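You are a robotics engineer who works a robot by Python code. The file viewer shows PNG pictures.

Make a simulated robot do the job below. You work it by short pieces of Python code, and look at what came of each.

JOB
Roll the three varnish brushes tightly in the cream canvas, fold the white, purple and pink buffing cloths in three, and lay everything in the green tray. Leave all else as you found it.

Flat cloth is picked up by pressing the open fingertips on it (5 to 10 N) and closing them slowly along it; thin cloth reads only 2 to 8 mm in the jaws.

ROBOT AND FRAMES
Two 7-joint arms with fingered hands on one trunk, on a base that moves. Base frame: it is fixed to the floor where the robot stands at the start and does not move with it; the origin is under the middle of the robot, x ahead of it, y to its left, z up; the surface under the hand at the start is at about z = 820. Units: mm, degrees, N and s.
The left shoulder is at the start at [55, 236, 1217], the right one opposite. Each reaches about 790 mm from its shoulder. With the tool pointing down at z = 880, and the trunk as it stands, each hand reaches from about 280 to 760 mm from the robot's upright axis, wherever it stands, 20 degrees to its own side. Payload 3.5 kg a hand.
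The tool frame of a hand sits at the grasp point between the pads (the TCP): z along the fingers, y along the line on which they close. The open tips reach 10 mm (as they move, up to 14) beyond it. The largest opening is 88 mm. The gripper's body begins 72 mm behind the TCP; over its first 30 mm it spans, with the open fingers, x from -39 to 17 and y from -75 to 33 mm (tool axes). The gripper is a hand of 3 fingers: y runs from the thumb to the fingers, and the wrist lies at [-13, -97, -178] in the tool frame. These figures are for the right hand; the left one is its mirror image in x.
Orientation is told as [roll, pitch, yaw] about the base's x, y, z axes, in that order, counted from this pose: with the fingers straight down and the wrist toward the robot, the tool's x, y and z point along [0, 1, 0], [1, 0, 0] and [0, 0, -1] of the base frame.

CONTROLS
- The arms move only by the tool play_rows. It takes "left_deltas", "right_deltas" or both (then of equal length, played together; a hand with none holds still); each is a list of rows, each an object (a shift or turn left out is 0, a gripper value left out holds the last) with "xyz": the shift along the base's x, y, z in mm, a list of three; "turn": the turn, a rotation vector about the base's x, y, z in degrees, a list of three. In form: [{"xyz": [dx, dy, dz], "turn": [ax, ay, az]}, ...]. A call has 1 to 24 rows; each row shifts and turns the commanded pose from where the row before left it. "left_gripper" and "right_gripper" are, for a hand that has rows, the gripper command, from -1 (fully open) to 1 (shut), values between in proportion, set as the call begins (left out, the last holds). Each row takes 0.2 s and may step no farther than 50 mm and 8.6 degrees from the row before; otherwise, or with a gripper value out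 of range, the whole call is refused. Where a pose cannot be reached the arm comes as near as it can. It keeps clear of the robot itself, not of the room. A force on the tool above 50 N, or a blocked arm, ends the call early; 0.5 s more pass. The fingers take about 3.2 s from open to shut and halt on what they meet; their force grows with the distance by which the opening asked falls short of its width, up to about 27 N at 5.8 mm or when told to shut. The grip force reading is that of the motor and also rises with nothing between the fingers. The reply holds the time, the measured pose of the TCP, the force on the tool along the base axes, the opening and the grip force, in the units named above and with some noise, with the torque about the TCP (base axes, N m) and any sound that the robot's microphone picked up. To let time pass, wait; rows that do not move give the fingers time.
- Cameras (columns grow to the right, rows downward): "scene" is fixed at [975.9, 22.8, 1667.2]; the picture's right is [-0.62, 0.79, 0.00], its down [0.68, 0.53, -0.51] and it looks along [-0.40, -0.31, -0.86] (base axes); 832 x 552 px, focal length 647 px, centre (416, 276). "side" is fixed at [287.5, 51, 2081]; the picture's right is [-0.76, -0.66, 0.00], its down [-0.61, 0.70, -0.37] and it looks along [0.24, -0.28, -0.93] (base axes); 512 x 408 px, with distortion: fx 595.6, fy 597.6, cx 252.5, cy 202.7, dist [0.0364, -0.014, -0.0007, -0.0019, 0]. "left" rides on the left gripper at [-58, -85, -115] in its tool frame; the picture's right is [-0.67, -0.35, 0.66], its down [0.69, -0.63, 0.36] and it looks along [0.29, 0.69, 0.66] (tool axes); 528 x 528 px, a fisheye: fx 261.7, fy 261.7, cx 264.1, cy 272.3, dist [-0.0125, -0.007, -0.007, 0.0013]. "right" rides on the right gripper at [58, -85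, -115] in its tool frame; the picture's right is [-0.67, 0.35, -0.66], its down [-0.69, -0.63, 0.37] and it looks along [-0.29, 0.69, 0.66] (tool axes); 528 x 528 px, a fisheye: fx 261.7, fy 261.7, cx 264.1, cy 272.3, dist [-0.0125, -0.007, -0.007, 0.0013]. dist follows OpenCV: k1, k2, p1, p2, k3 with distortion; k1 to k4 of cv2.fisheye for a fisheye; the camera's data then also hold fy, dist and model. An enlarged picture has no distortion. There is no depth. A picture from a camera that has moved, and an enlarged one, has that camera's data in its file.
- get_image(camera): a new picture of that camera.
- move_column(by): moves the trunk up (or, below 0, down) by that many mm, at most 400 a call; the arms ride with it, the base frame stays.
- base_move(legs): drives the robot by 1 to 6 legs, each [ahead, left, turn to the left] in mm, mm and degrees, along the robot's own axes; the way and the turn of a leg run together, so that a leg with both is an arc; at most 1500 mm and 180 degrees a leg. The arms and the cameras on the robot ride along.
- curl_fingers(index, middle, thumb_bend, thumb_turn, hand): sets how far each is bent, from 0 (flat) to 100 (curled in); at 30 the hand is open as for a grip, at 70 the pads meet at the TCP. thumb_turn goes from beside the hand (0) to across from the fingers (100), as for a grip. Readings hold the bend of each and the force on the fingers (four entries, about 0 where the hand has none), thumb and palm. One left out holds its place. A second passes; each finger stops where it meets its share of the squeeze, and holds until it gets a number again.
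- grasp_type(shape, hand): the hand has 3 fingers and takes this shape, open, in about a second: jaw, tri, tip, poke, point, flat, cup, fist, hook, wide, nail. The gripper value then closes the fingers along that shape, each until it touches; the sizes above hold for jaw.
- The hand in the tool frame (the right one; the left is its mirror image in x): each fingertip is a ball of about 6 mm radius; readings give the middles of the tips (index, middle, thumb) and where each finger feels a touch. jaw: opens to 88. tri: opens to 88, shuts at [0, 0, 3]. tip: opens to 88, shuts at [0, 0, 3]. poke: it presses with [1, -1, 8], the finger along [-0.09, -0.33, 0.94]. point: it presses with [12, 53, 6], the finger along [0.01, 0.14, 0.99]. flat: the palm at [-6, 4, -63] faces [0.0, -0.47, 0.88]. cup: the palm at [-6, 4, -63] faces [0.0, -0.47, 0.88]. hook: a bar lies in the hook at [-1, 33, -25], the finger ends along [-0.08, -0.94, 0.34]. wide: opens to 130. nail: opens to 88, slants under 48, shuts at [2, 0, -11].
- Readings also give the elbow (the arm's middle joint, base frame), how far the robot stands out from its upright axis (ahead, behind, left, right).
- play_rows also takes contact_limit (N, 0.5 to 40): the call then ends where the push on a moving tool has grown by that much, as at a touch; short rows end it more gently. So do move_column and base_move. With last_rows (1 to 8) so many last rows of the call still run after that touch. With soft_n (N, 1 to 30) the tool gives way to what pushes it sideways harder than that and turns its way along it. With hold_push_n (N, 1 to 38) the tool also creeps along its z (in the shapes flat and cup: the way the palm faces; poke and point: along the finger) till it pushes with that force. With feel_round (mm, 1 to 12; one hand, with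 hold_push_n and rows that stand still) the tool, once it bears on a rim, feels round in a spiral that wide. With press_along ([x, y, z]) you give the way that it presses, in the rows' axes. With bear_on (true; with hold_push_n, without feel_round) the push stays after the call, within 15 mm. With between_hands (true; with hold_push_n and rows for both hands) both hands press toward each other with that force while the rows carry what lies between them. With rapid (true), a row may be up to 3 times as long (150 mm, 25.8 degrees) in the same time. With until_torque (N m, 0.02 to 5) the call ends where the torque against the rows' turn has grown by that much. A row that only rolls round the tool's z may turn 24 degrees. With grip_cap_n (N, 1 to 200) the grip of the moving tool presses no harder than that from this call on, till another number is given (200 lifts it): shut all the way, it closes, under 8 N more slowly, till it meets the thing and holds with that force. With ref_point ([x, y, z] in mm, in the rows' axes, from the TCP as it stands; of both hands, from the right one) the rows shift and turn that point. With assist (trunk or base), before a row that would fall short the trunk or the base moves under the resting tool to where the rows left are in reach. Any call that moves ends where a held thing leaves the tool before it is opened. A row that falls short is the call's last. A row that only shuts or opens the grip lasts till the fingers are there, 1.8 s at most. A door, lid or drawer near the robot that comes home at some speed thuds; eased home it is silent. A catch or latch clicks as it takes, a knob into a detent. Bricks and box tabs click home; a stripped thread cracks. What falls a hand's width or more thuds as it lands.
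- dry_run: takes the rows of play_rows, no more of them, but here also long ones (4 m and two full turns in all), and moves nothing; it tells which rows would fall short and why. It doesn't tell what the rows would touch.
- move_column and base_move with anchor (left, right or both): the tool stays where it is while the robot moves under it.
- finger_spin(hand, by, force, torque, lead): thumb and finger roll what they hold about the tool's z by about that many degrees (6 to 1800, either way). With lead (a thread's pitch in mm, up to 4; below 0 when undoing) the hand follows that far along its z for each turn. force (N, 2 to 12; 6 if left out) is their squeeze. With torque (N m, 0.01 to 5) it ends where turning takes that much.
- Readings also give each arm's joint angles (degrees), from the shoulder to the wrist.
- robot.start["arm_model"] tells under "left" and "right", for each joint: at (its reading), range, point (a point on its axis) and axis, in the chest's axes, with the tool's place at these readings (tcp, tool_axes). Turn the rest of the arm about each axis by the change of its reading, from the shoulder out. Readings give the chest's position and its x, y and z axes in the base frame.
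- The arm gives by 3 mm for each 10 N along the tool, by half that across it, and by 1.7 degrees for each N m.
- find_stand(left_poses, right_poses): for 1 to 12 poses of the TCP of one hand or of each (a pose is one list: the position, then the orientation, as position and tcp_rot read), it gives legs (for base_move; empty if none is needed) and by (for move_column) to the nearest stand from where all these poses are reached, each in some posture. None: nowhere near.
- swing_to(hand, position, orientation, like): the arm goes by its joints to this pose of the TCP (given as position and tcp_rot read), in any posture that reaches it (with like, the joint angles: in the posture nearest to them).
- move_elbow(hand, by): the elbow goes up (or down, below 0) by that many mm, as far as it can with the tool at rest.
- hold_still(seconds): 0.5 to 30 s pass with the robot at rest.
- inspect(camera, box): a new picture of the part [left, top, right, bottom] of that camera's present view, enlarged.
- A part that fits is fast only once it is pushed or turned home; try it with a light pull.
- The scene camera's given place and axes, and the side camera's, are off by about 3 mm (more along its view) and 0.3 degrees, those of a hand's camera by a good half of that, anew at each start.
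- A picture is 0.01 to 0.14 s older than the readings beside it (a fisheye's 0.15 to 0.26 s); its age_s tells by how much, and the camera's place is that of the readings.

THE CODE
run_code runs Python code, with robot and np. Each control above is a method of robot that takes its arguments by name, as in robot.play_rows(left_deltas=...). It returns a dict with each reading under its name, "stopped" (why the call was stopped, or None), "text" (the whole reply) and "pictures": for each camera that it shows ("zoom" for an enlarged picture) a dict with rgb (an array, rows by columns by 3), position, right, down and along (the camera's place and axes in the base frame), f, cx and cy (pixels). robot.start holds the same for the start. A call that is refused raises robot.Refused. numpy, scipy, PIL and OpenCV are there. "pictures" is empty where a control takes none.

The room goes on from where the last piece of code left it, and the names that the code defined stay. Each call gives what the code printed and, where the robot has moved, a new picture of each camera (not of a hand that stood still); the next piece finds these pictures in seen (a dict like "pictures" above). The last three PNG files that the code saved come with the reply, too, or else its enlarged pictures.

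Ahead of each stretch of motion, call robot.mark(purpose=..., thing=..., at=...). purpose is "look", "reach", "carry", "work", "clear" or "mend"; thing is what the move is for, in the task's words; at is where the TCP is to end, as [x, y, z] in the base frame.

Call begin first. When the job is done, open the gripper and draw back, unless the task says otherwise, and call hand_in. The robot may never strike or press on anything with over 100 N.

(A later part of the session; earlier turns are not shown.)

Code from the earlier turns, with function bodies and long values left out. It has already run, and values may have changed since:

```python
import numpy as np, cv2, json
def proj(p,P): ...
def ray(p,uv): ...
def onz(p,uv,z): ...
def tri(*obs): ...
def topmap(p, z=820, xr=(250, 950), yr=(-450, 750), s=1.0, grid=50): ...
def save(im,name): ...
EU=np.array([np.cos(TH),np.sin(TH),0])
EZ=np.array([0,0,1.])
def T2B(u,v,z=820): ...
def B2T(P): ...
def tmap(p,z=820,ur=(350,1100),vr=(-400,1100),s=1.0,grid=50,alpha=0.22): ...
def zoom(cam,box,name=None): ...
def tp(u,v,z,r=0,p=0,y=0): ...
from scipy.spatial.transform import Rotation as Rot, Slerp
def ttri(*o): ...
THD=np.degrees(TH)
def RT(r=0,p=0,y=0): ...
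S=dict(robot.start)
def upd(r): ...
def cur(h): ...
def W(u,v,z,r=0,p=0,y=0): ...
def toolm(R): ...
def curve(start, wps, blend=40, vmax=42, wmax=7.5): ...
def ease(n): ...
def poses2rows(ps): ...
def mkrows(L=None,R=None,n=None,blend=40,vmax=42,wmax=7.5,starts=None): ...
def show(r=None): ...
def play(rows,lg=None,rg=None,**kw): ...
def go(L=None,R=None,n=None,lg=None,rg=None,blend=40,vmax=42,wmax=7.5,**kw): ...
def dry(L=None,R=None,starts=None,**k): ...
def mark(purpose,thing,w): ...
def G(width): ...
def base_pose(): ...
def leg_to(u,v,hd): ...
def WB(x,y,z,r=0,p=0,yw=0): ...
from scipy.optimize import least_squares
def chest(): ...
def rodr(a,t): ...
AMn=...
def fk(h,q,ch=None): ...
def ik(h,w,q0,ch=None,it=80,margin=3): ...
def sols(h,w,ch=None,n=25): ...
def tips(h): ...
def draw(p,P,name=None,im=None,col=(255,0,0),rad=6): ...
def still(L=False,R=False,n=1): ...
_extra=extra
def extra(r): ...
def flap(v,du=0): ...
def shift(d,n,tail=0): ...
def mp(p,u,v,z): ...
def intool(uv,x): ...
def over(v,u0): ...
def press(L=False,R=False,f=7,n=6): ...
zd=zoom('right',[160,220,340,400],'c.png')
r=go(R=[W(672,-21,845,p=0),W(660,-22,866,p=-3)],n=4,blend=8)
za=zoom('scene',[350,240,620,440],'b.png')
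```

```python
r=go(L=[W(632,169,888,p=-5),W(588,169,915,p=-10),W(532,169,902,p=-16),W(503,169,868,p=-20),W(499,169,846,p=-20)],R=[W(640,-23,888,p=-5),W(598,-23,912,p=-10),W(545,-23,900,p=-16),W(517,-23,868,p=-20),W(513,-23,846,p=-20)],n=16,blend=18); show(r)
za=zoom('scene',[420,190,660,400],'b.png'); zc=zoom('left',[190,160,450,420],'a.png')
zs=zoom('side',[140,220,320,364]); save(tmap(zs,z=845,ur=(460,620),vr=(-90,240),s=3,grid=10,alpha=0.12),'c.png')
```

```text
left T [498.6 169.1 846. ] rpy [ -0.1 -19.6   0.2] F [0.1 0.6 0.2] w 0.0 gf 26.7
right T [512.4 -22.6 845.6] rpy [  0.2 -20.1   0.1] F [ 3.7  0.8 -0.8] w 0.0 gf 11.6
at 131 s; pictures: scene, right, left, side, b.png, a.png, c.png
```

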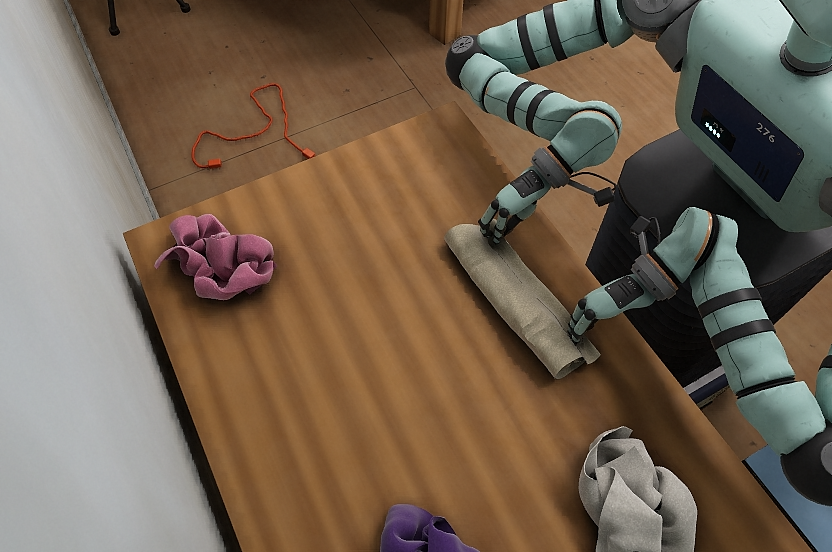

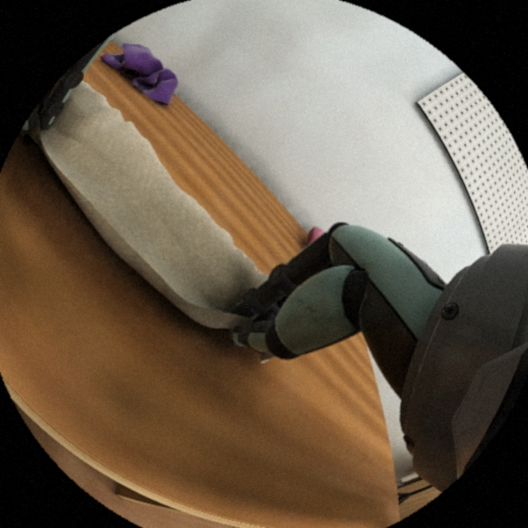

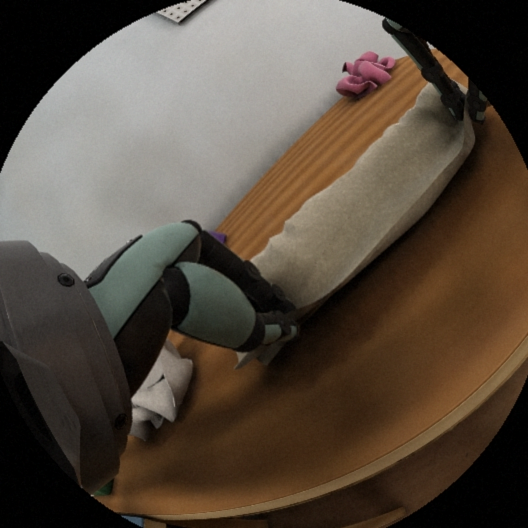

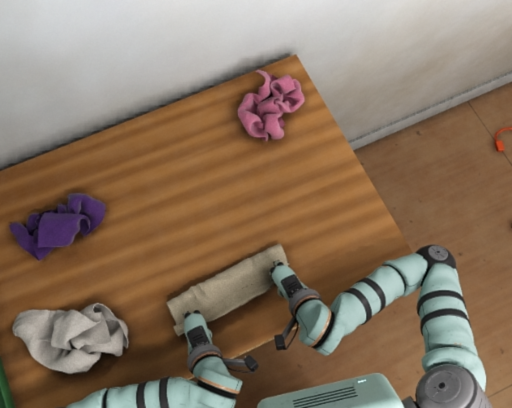

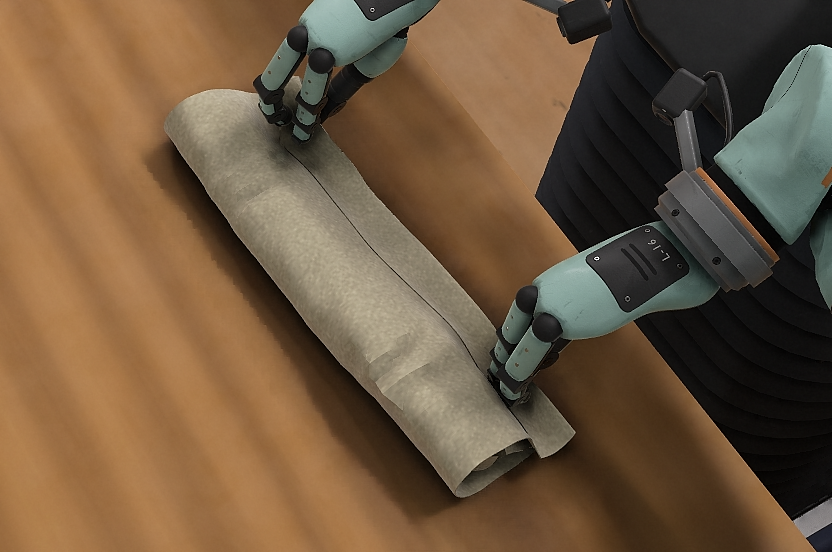

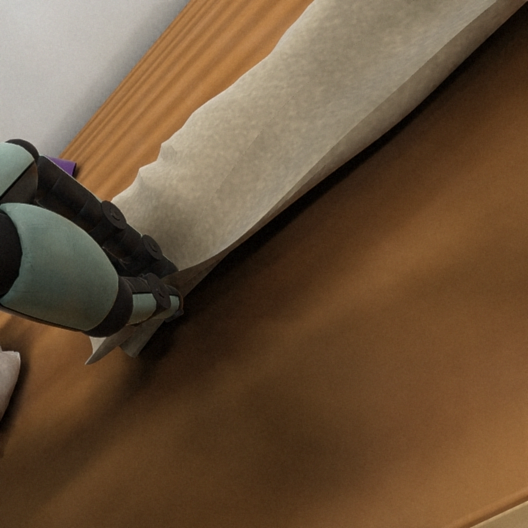

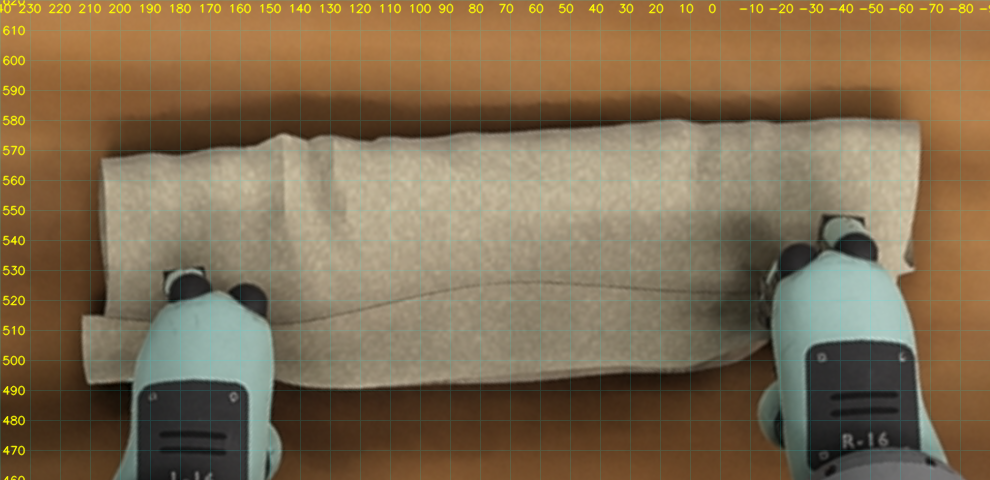

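```python
r=go(L=[W(488,170,837,p=-20)],R=[W(499,-24,837,p=-20)],n=5); show(r)
za=zoom('scene',[420,190,660,400],'b.png'); zb=zoom('scene',[535,335,615,389],'a.png')
zs=zoom('side',[140,220,320,364]); save(tmap(zs,z=845,ur=(460,620),vr=(-90,240),s=3,grid=10,alpha=0.12),'c.png')
```

```text
> the left forearm leant on something, up to 55 N | hardest press of base, trunk or arm so far: 31 N | stops so far: 1 | stopped in row 4 (left hand): the arm was blocked (forearm on something outside); the commanded pose is now the measured one
left T [495.4 168.8 845. ] rpy [  0.1 -20.5  -0.4] F [-1.3  0.1 -0.6] w 0.0 gf 27.1
right T [505.2 -23.4 841.1] rpy [  0.2 -20.1   0.2] F [-0.2  1.2 -1.4] w 0.0 gf 11.8
STOPPED stopped in row 4 (left hand): the arm was blocked (forearm on something outside); the commanded pose is now the measured one
at 132 s; hardest press of base, trunk or arm so far: 31 N; pictures: scene, right, left, side, b.png, a.png, c.png
```

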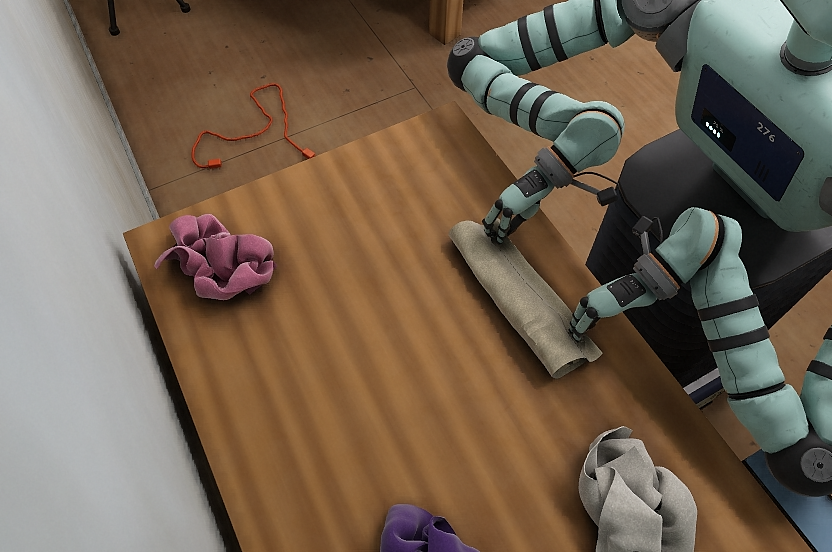

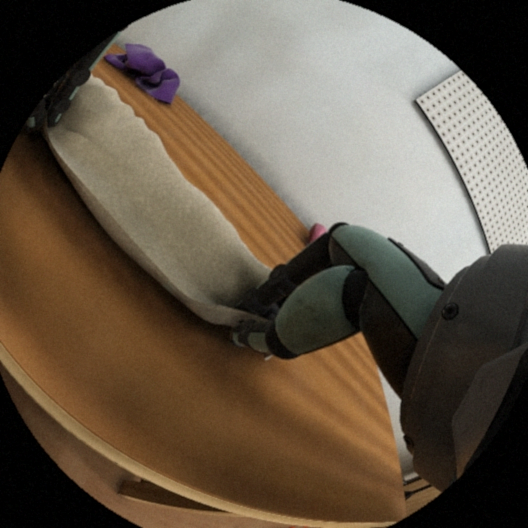

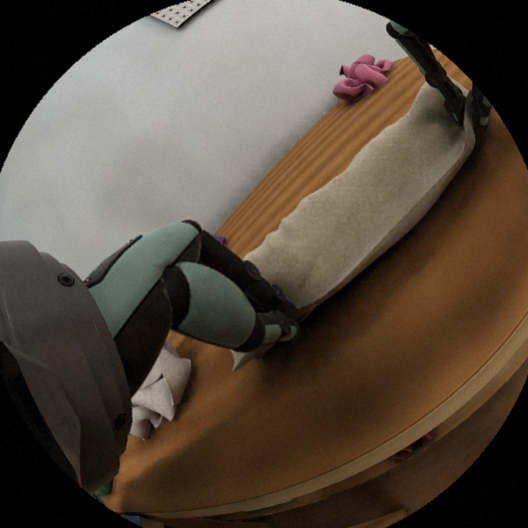

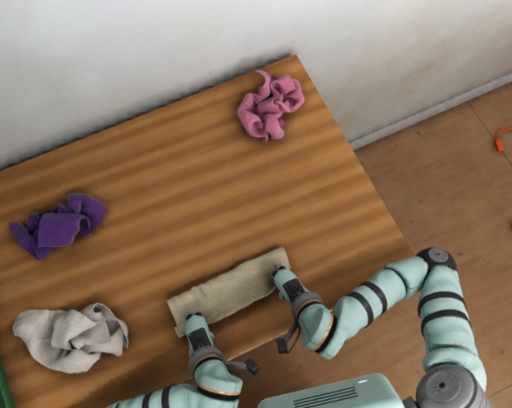

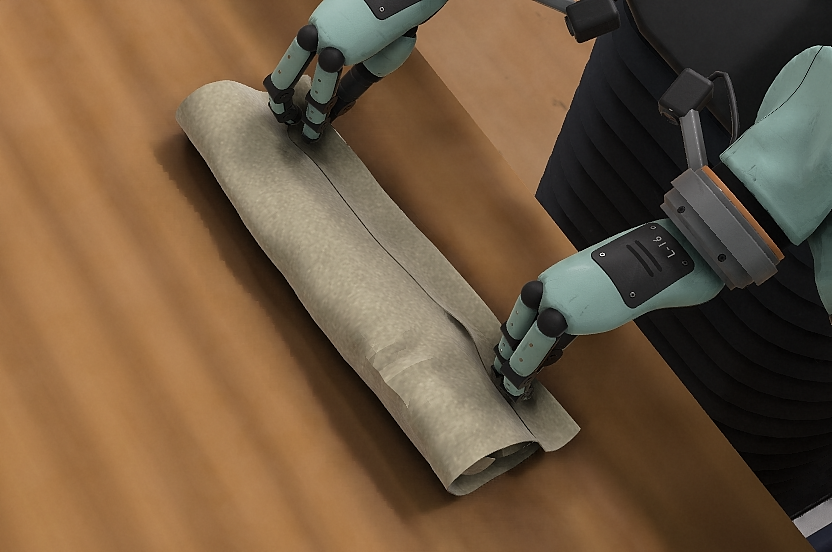

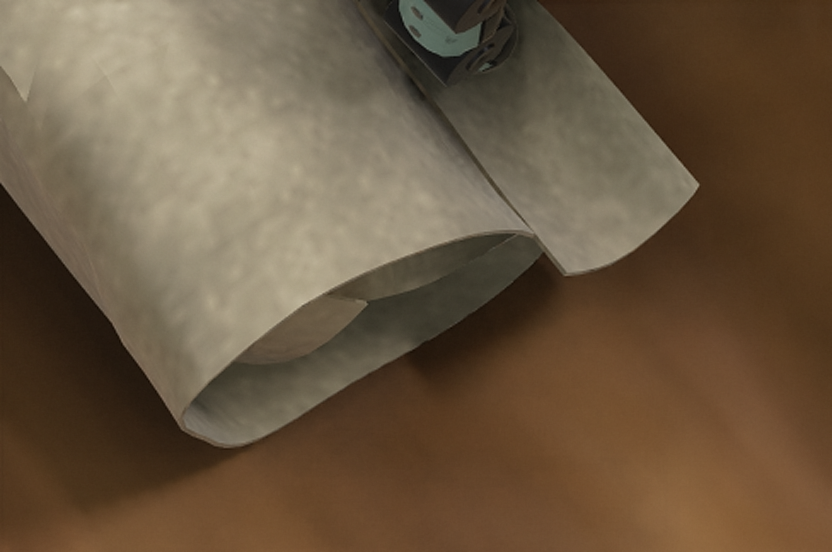

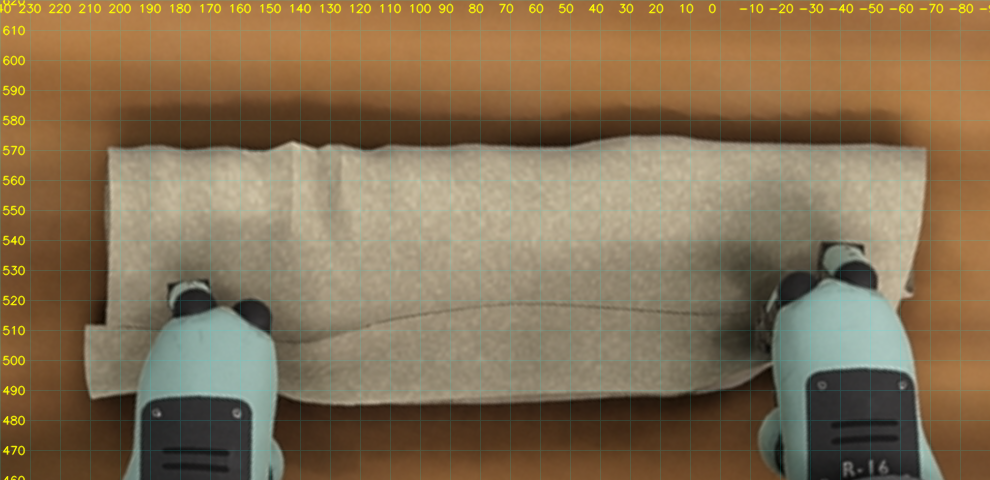

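```python
def show(r=None):
    for h in('left','right'):
        p,R=cur(h); e=(Rot.from_euler('z',-THD,degrees=True)*R).as_euler('xyz',degrees=True)
        F=np.array(S[h+'_wrist_force'])
        print(h,'T',B2T(p).round(1),'rpy',e.round(1),'F',B2T(F).round(1),'w',S[h+'_width'],'gf',S[h+'_finger_force'],'elb',B2T(S[h+'_elbow']).round())
    if r is not None and r.get('stopped'): print('STOPPED',r['stopped'])
show(); print(S['left_joint angles'],S['right_joint angles'])
mark('mend','cream canvas',cur('left'))
r=upd(robot.move_elbow(hand='left',by=120)); print(extra(r)); show(r); print(S['left_joint angles'])
```

```text
left T [495.4 168.8 845. ] rpy [  0.1 -20.5  -0.4] F [-1.3  0.1 -0.6] w 0.0 gf 27.1 elb [366. 451. 883.]
right T [505.2 -23.4 841.1] rpy [  0.2 -20.1   0.2] F [-0.2  1.2 -1.4] w 0.0 gf 11.8 elb [ 373. -314.  901.]
[59.5, 42.8, -53.7, 144.1, 61.9, -143.5, 132.7] [63.0, 45.2, -56.7, 142.0, 60.5, -137.6, 132.6]
['left hand out of reach, approached as far as the arm can: row 1', 'hardest press of base, trunk or arm so far: 31 N', 'stops so far: 1']
left T [495.2 168.4 845.3] rpy [  0.1 -20.6  -0.4] F [-1.2  0.5 -1.1] w 0.0 gf 27.6 elb [380. 457. 909.]
right T [505.1 -23.4 841.2] rpy [  0.2 -20.1   0.2] F [ 0.4  0.1 -0.1] w 0.0 gf 11.9 elb [ 373. -314.  901.]
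[64.8, 45.9, -58.8, 144.4, 64.4, -142.4, 138.4]
at 133 s; hardest press of base, trunk or arm so far: 31 N; pictures: scene, side
```

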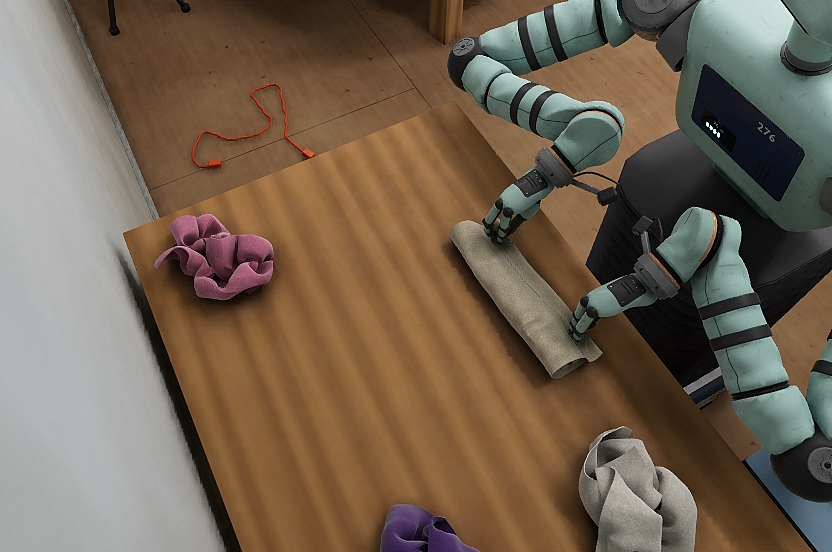

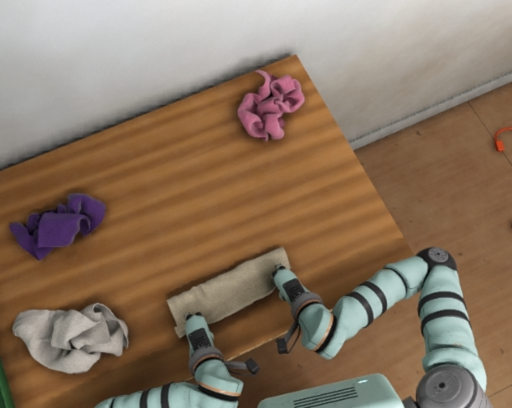

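```python
mark('clear','cream canvas',W(500,169,950))
r=play({'left_deltas':shift(5*EZ,2,3),'right_deltas':shift(7*EZ,2,3)},lg=G(28),rg=G(28),grip_cap_n=12); show(r)
r=upd(robot.move_column(by=100)); print(extra(r),S['chest position'],S['chest axes'][0]); show(r)
mark('reach','cream canvas',W(480,150,870))
r=upd(robot.grasp_type(shape='flat',hand='left')); r=upd(robot.grasp_type(shape='flat',hand='right')); show(r); print(S['left_fingertips'],S['right_fingertips'],S['right_bend'])
za=zoom('scene',[400,130,740,400],'b.png')
zs=zoom('side',[140,220,320,364]); save(tmap(zs,z=845,ur=(460,620),vr=(-90,240),s=3,grid=10,alpha=0.12),'c.png')
```

```text
> the left forearm leant on something, up to 60 N | hardest press of base, trunk or arm so far: 59 N | stops so far: 2 | stopped in row 4 (left hand): the arm was blocked (forearm on something outside); the commanded pose is now the measured one
left T [497.6 169.7 855.1] rpy [  0.5 -21.2  -0.3] F [-1.5  1.2  0.2] w 30.0 gf 0.1 elb [366. 448. 882.]
right T [504.3 -23.7 848.5] rpy [  0.3 -20.1   0.2] F [ 1.9  1.6 -0.1] w 30.9 gf 0.0 elb [ 376. -311.  903.]
STOPPED stopped in row 4 (left hand): the arm was blocked (forearm on something outside); the commanded pose is now the measured one
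['the left forearm leant on something, up to 53 N', 'hardest press of base, trunk or arm so far: 59 N', 'stops so far: 3', 'stopped: the arm was blocked (left forearm on something outside, left, 0.82 m up); the commanded pose is now the measured one'] [113.8, 28.0, 1044.6] [0.8818, -0.383, -0.2754]
left T [498.3 170.1 856. ] rpy [  0.6 -21.4  -0.2] F [-1.3  1.3 -0.2] w 30.0 gf 0.0 elb [366. 448. 882.]
right T [504.6 -24.1 848.3] rpy [  0.3 -20.2   0.2] F [ 1.5  1.4 -1.5] w 30.9 gf 0.0 elb [ 375. -312.  902.]
STOPPED the arm was blocked (left forearm on something outside, left, 0.82 m up); the commanded pose is now the measured one
left T [498.6 170.1 856. ] rpy [  0.5 -21.3  -0.3] F [-1.4  1.3 -0.1] w 80.6 gf 0.0 elb [366. 448. 882.]
right T [505.1 -23.8 848.9] rpy [  0.3 -20.2   0.2] F [ 1.7  0.9 -1.3] w 80.6 gf 0.1 elb [ 374. -311.  903.]
[[-10.0, 81.7, -20.9], [8.6, 89.3, -15.9], [-34.3, 48.1, -40.7]] [[9.4, 77.3, -15.9], [-9.3, 85.8, -14.8], [40.8, 42.6, -36.7]] [5.0, 3.0, 72.0, 22.0]
at 137 s; hardest press of base, trunk or arm so far: 59 N; pictures: scene, right, left, side, b.png, c.png
```

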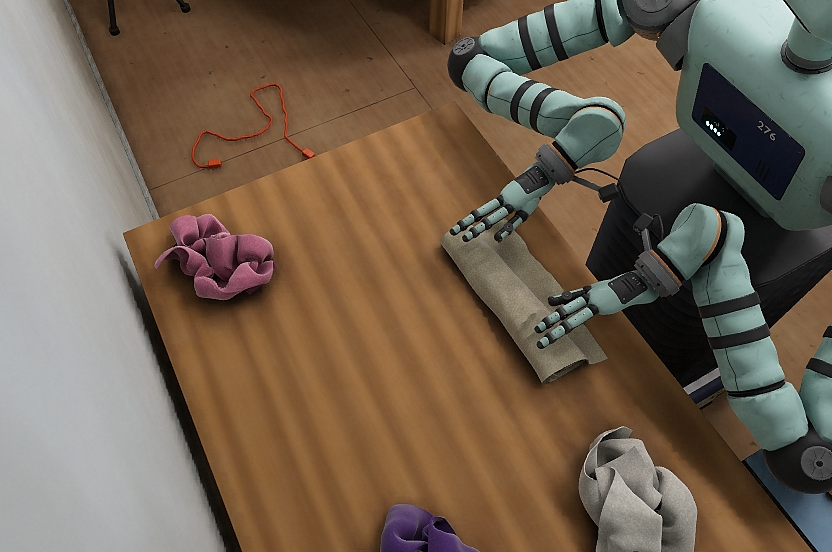

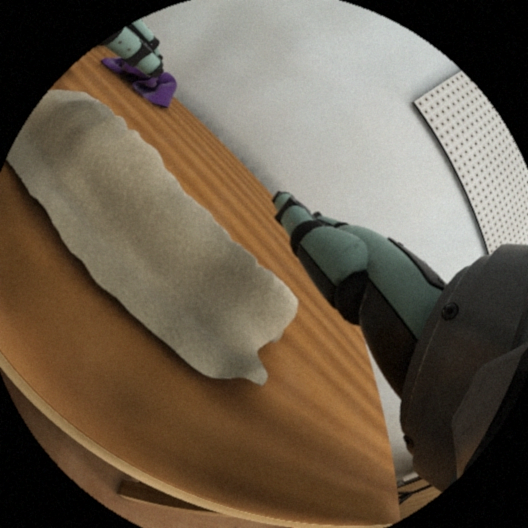

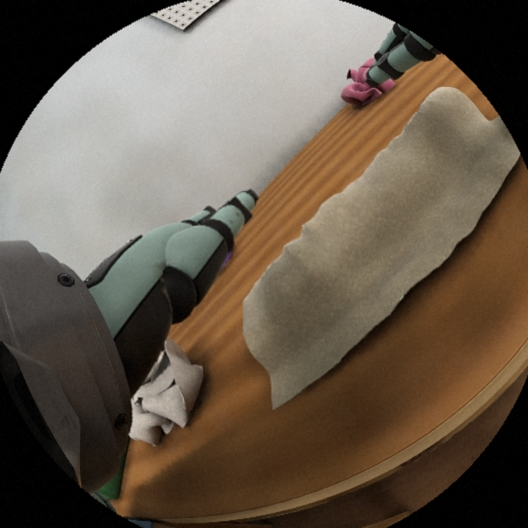

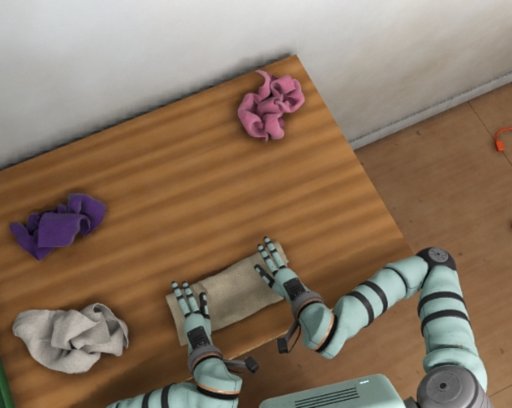

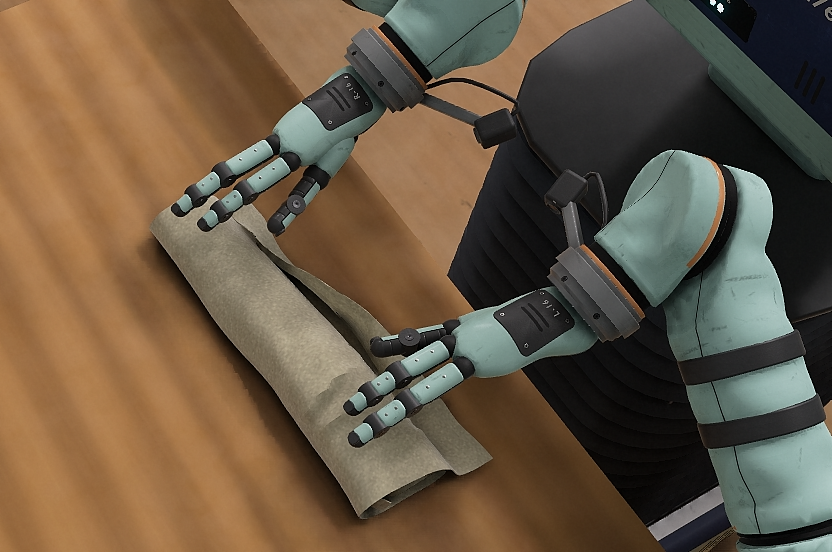

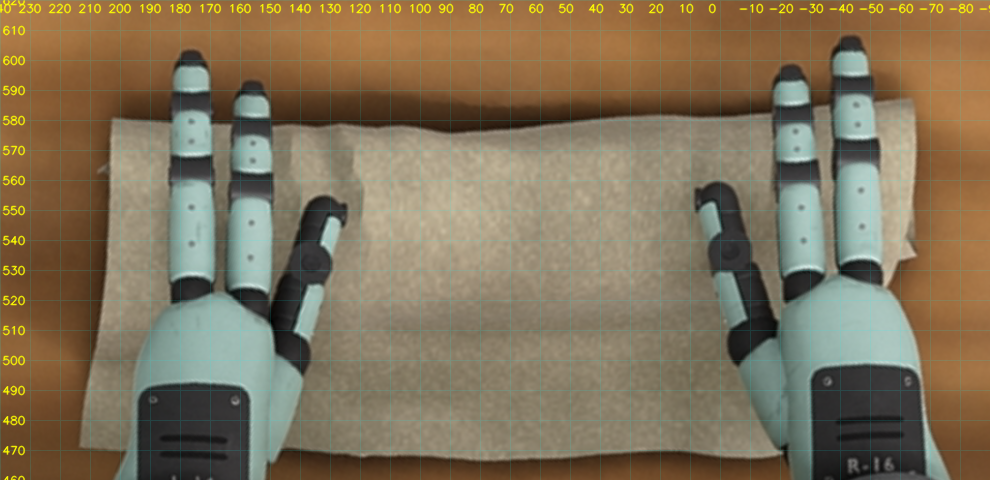

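```python
a=robot.get_image(camera='left')['pictures']['left']; b=robot.get_image(camera='right')['pictures']['right']
save(np.hstack([a['rgb'],b['rgb']]),'a.png')
zb=zoom('scene',[720,400,832,552],'b.png')
```

```text
at 137 s; hardest press of base, trunk or arm so far: 59 N; pictures: a.png, b.png
```

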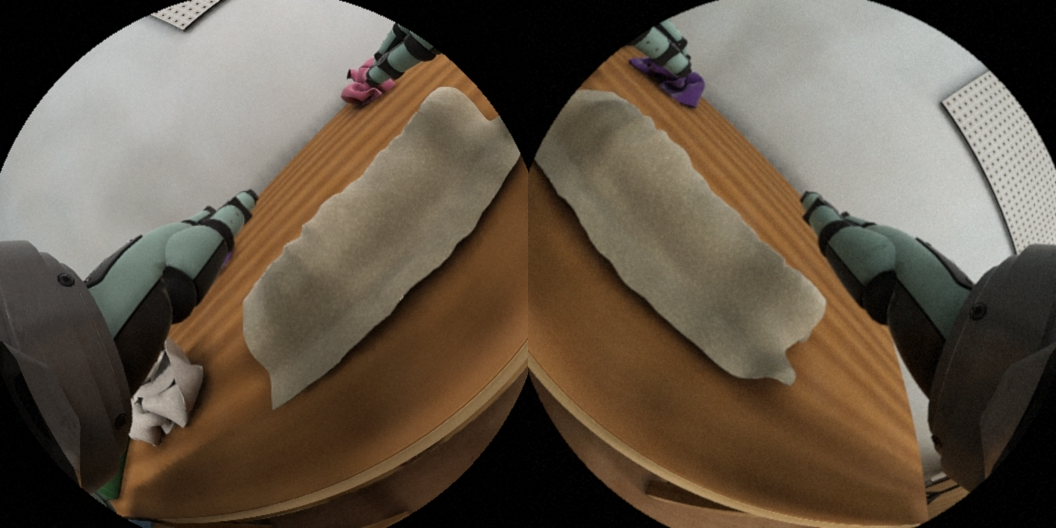

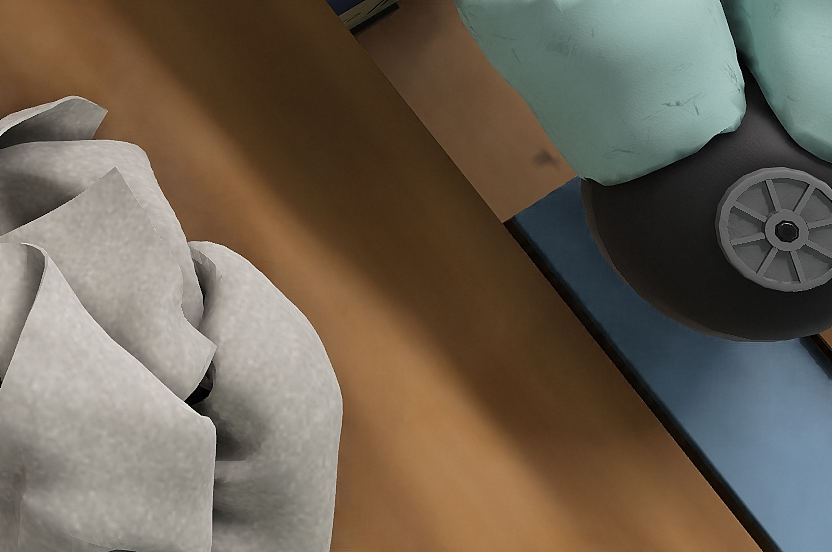

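```python
def ik_elbow(h,w,q0,zel,ch=None):
    m=AMn[h]; Tt=toolm(w[1])
    def res(q):
        p,T,pts,_=fk(h,q,ch)
        return np.concatenate([w[0]-p,200*Rot.from_matrix(Tt@T.T).as_rotvec(),[0.1*(pts[3][2]-zel)],0.002*(q-q0)])
    s=least_squares(res,np.clip(q0,m['rg'][:,0]+3.1,m['rg'][:,1]-3.1),bounds=(m['rg'][:,0]+3,m['rg'][:,1]-3)); return s.x,np.linalg.norm(s.fun[:6])
print(B2T(fk('left',[81.1, 48.7, -59.4, 118.0, 80.9, -112.8, 117.3])[2][3]).round())
q0=np.array([64.8,45.9,-58.8,144.4,64.4,-142.4,138.4]); tgt=W(540,160,920,p=-12)
q,e=ik_elbow('left',tgt,q0,1010); print(q.round(1),e)
for t in np.linspace(0,1,6):
    p,T,pts,_=fk('left',q0+(q-q0)*t); print(B2T(p).round(),B2T(pts[3]).round())
print(S['left_joint angles'])
```

```text
[416. 446. 986.]
[  84.6   51.2  -53.8  132.6   88.4 -131.3  133.1] 5.006852984829808e-05
[493. 169. 850.] [380. 458. 910.]
[505. 168. 859.] [391. 457. 929.]
[516. 166. 871.] [400. 456. 949.]
[526. 165. 885.] [407. 455. 969.]
[534. 163. 901.] [413. 454. 989.]
[540. 160. 920.] [ 417.  453. 1010.]
[59.2, 42.0, -51.4, 144.2, 63.2, -145.4, 131.9]
at 137 s; hardest press of base, trunk or arm so far: 59 N; pictures: none, as the robot has not moved
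```

```python
def rpyB(w): return [float(x) for x in w[1].as_euler('xyz',degrees=True)]
def swing(h,w,like=None):
    a=dict(hand=h,position=[float(x) for x in w[0]],orientation=rpyB(w))
    if like is not None: a['like']=[float(x) for x in like]
    r=upd(robot.swing_to(**a)); print('   >',extra(r)); return r
def extra(r): return [l for l in _extra(r) if 'joints allow a turn' not in l and not l.startswith(('hardest press','stops so far'))]
mark('mend','cream canvas',tgt)
r=upd(robot.move_elbow(hand='left',by=30)); print(extra(r)); show(r)
if S['left_elbow'][2]>897 and not r['stopped']:
    r=swing('left',tgt,q); show(r)
    if S['left_elbow'][2]>960 and not r['stopped']:
        r=upd(robot.move_column(by=150,anchor='left')); print(extra(r),S['chest position']); show(r)
```

```text
['left hand out of reach, approached as far as the arm can: row 1', 'the left forearm leant on something, up to 7 N']
left T [498.7 170.  855.9] rpy [  0.5 -21.3  -0.3] F [-1.5  1.4  0.1] w 80.6 gf 0.1 elb [366. 448. 882.]
right T [505.  -23.9 848.6] rpy [  0.3 -20.2   0.2] F [ 1.6  0.9 -1.4] w 0.0 gf 0.1 elb [ 374. -311.  903.]
at 138 s; hardest press of base, trunk or arm so far: 59 N; pictures: scene, side
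```

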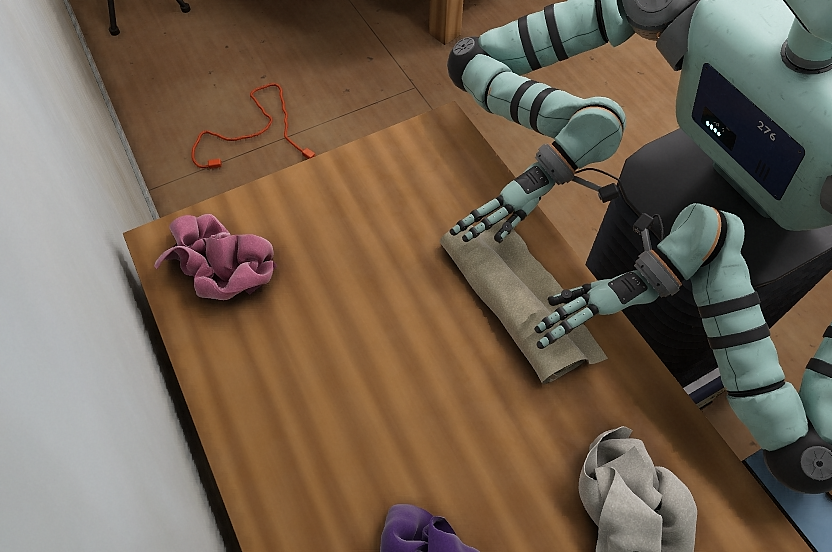

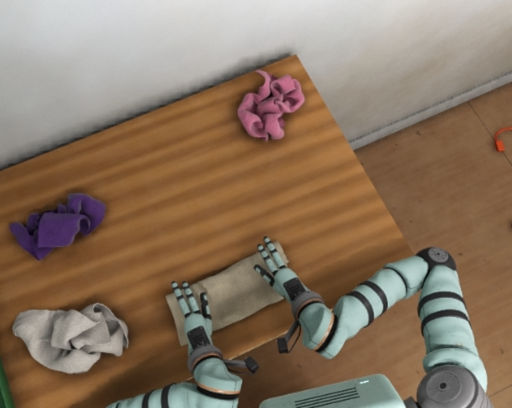

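```python
q0=np.array(S['left_joint angles'])
print([int(fk('left',q0+(q-q0)*t)[2][3][2]) for t in np.linspace(0,1,6)])
r=swing('left',tgt,q); show(r); print(S['left_joint angles'])
```

```text
[881, 905, 930, 956, 983, 1010]
   > ['the left forearm leant on something, up to 7 N']
left T [540.5 159.8 920.6] rpy [  0. -12.  -0.] F [-0.2 -0.8 -1.7] w 80.6 gf 0.0 elb [ 417.  455. 1023.]
right T [505.  -22.9 848.7] rpy [  0.2 -20.2   0.2] F [ 2.9 -0.4 -1.2] w 0.0 gf 0.1 elb [ 374. -311.  902.]
[87.0, 52.7, -55.8, 133.1, 88.9, -129.6, 134.0]
at 139 s; hardest press of base, trunk or arm so far: 59 N; pictures: scene, left, side
```

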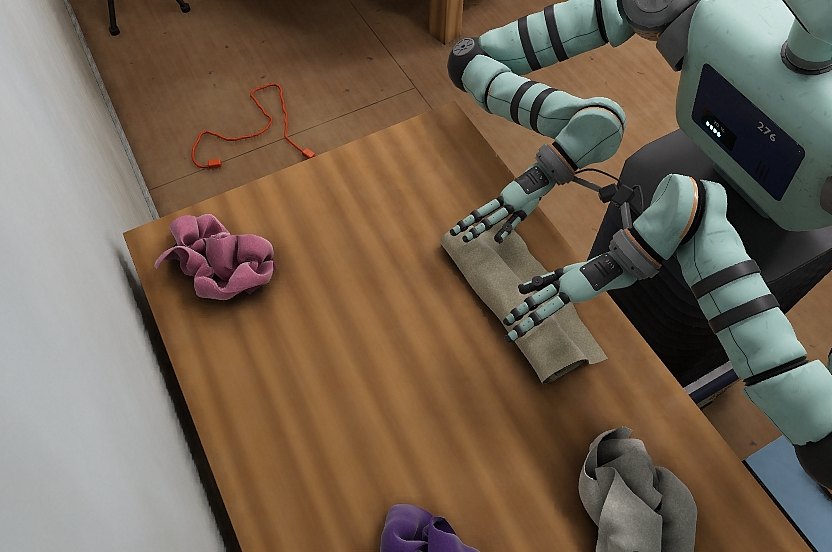

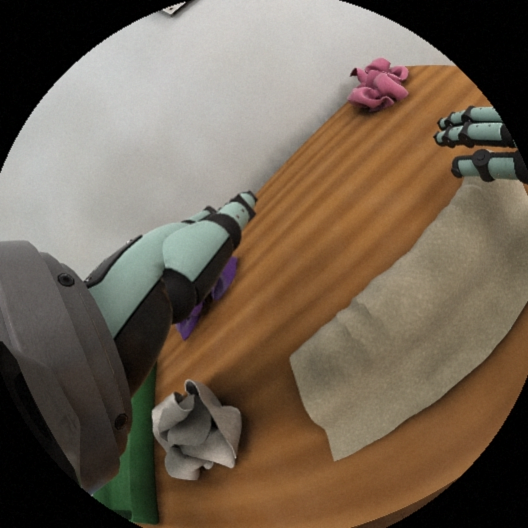

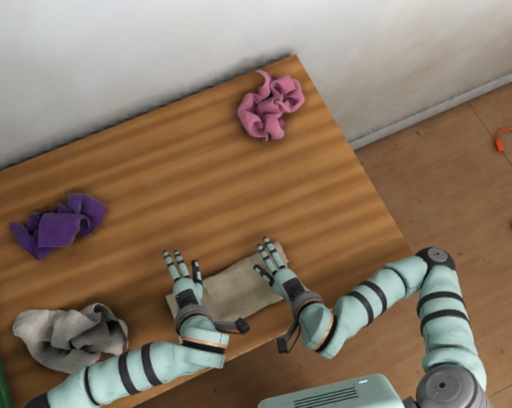

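```python
r=upd(robot.move_column(by=150,anchor='both')); print(extra(r),S['chest position']); show(r); print(S['left_joint angles'],S['right_joint angles'])
for h in('left','right'): print(np.array([B2T(t) for t in tips(h)]).round(1).tolist())
zb=zoom('scene',[525,335,615,395],'a.png'); zc=zoom('left',[330,130,528,328],'b.png'); za=zoom('scene',[425,205,535,278],'c.png')
```

```text
[] [61.7, 52.0, 1205.1]
left T [540.1 159.9 918.9] rpy [  0.  -11.9   0.3] F [0.1 1.3 0.2] w 80.6 gf 0.1 elb [ 335.  450. 1098.]
right T [504.7 -22.8 848.5] rpy [  0.3 -20.1  -0. ] F [ 1.8  0.9 -2.4] w 0.0 gf 0.2 elb [ 308. -310. 1059.]
[60.7, 43.0, -70.1, 113.7, 47.1, -98.1, 115.9] [52.9, 41.7, -81.6, 114.0, 23.5, -96.0, 126.9]
[[615.8, 150.3, 956.2], [624.2, 168.9, 952.9], [577.3, 127.0, 967.9]]
[[573.6, -14.2, 896.0], [582.7, -31.6, 893.9], [535.9, 10.9, 903.8]]
at 142 s; hardest press of base, trunk or arm so far: 59 N; pictures: scene, side, a.png, b.png, c.png
```

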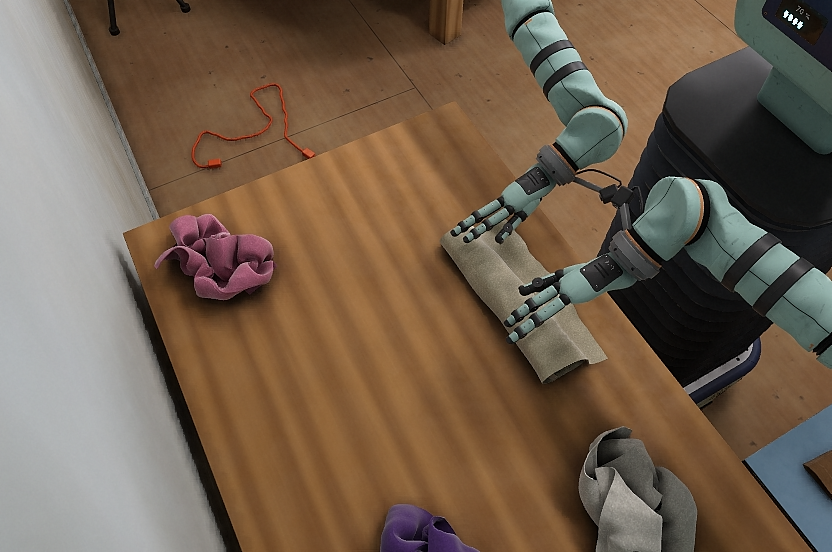

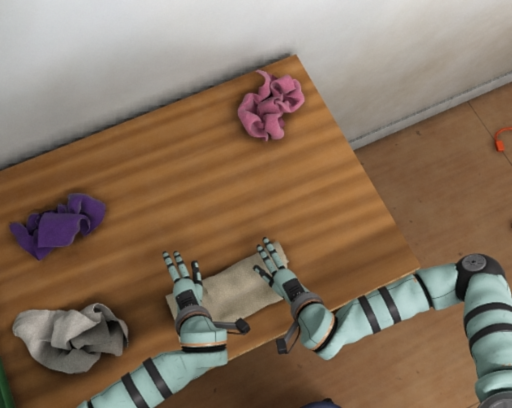

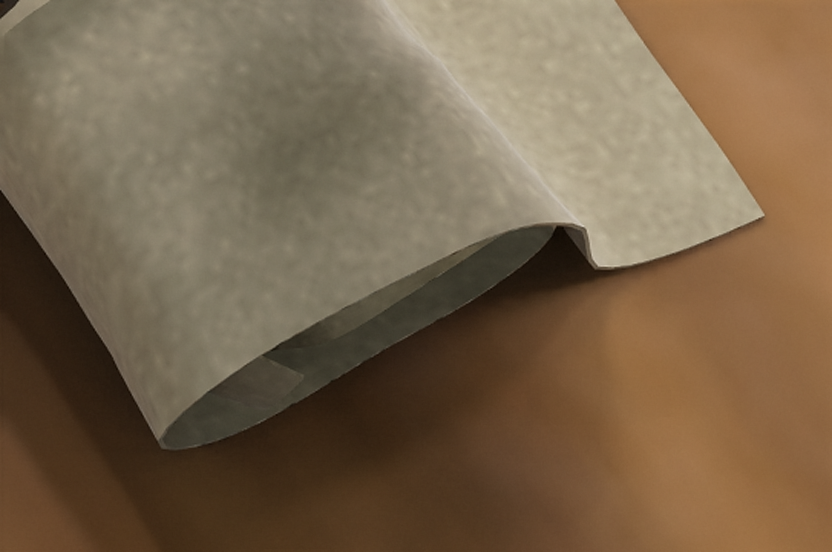

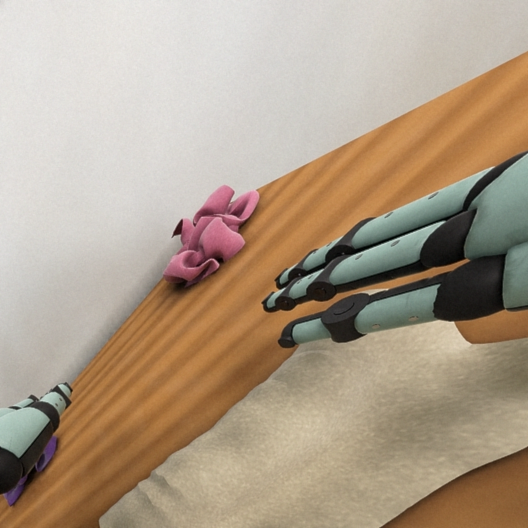

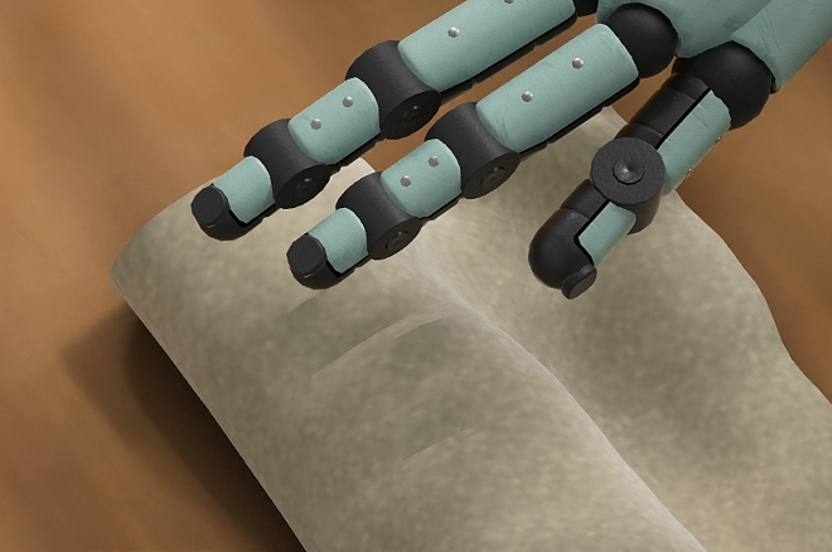

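```python
mark('reach','cream canvas',W(543,152,841))
r=go(L=[W(543,152,905,p=8)],R=[W(520,-16,895,p=-8),W(545,-10,905,p=8)],n=6,blend=15); show(r)
r=upd(robot.grasp_type(shape='jaw',hand='left')); r=upd(robot.grasp_type(shape='jaw',hand='right')); show(r)
zs=zoom('side',[140,220,320,364]); za=zoom('scene',[420,190,660,400])
save(np.vstack([tmap(p,z=840,ur=(460,610),vr=(-90,240),s=3,grid=10,alpha=0.12) for p in (zs,za)]),'c.png')
dry(L=[W(543,152,842,p=8),W(545,152,905,p=8),W(600,152,890,p=8),W(540,152,850,p=35)],R=[W(545,-10,842,p=8),W(545,-10,905,p=8),W(600,-10,890,p=8),W(540,-10,850,p=35)])
```

```text
left T [543.1 152.2 906.1] rpy [-0.   7.9 -0.4] F [-0.2 -0.3  0.6] w 80.6 gf 0.0 elb [ 353.  428. 1116.]
right T [545.7 -10.1 904.5] rpy [0.  8.  0.2] F [1.7 0.7 1.1] w 0.0 gf 0.1 elb [ 356. -285. 1128.]
left T [543.1 152.2 906.3] rpy [-0.   7.9 -0.4] F [-0.2 -0.2  0.5] w 85.5 gf 0.1 elb [ 353.  428. 1116.]
right T [545.6 -10.1 904.5] rpy [0.  7.9 0.2] F [1.6 0.7 1.1] w 83.8 gf 0.0 elb [ 356. -285. 1128.]
every row is in reach
left fingertips at the last pose, as now bent (base frame): [[590.0, -95.0, 820.0], [595.0, -82.0, 819.0], [517.0, -58.0, 878.0]]
right fingertips at the last pose, as now bent (base frame): [[530.0, -234.0, 820.0], [526.0, -248.0, 818.0], [462.0, -198.0, 872.0]]
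at 146 s; hardest press of base, trunk or arm so far: 59 N; pictures: scene, right, left, side, c.png
```

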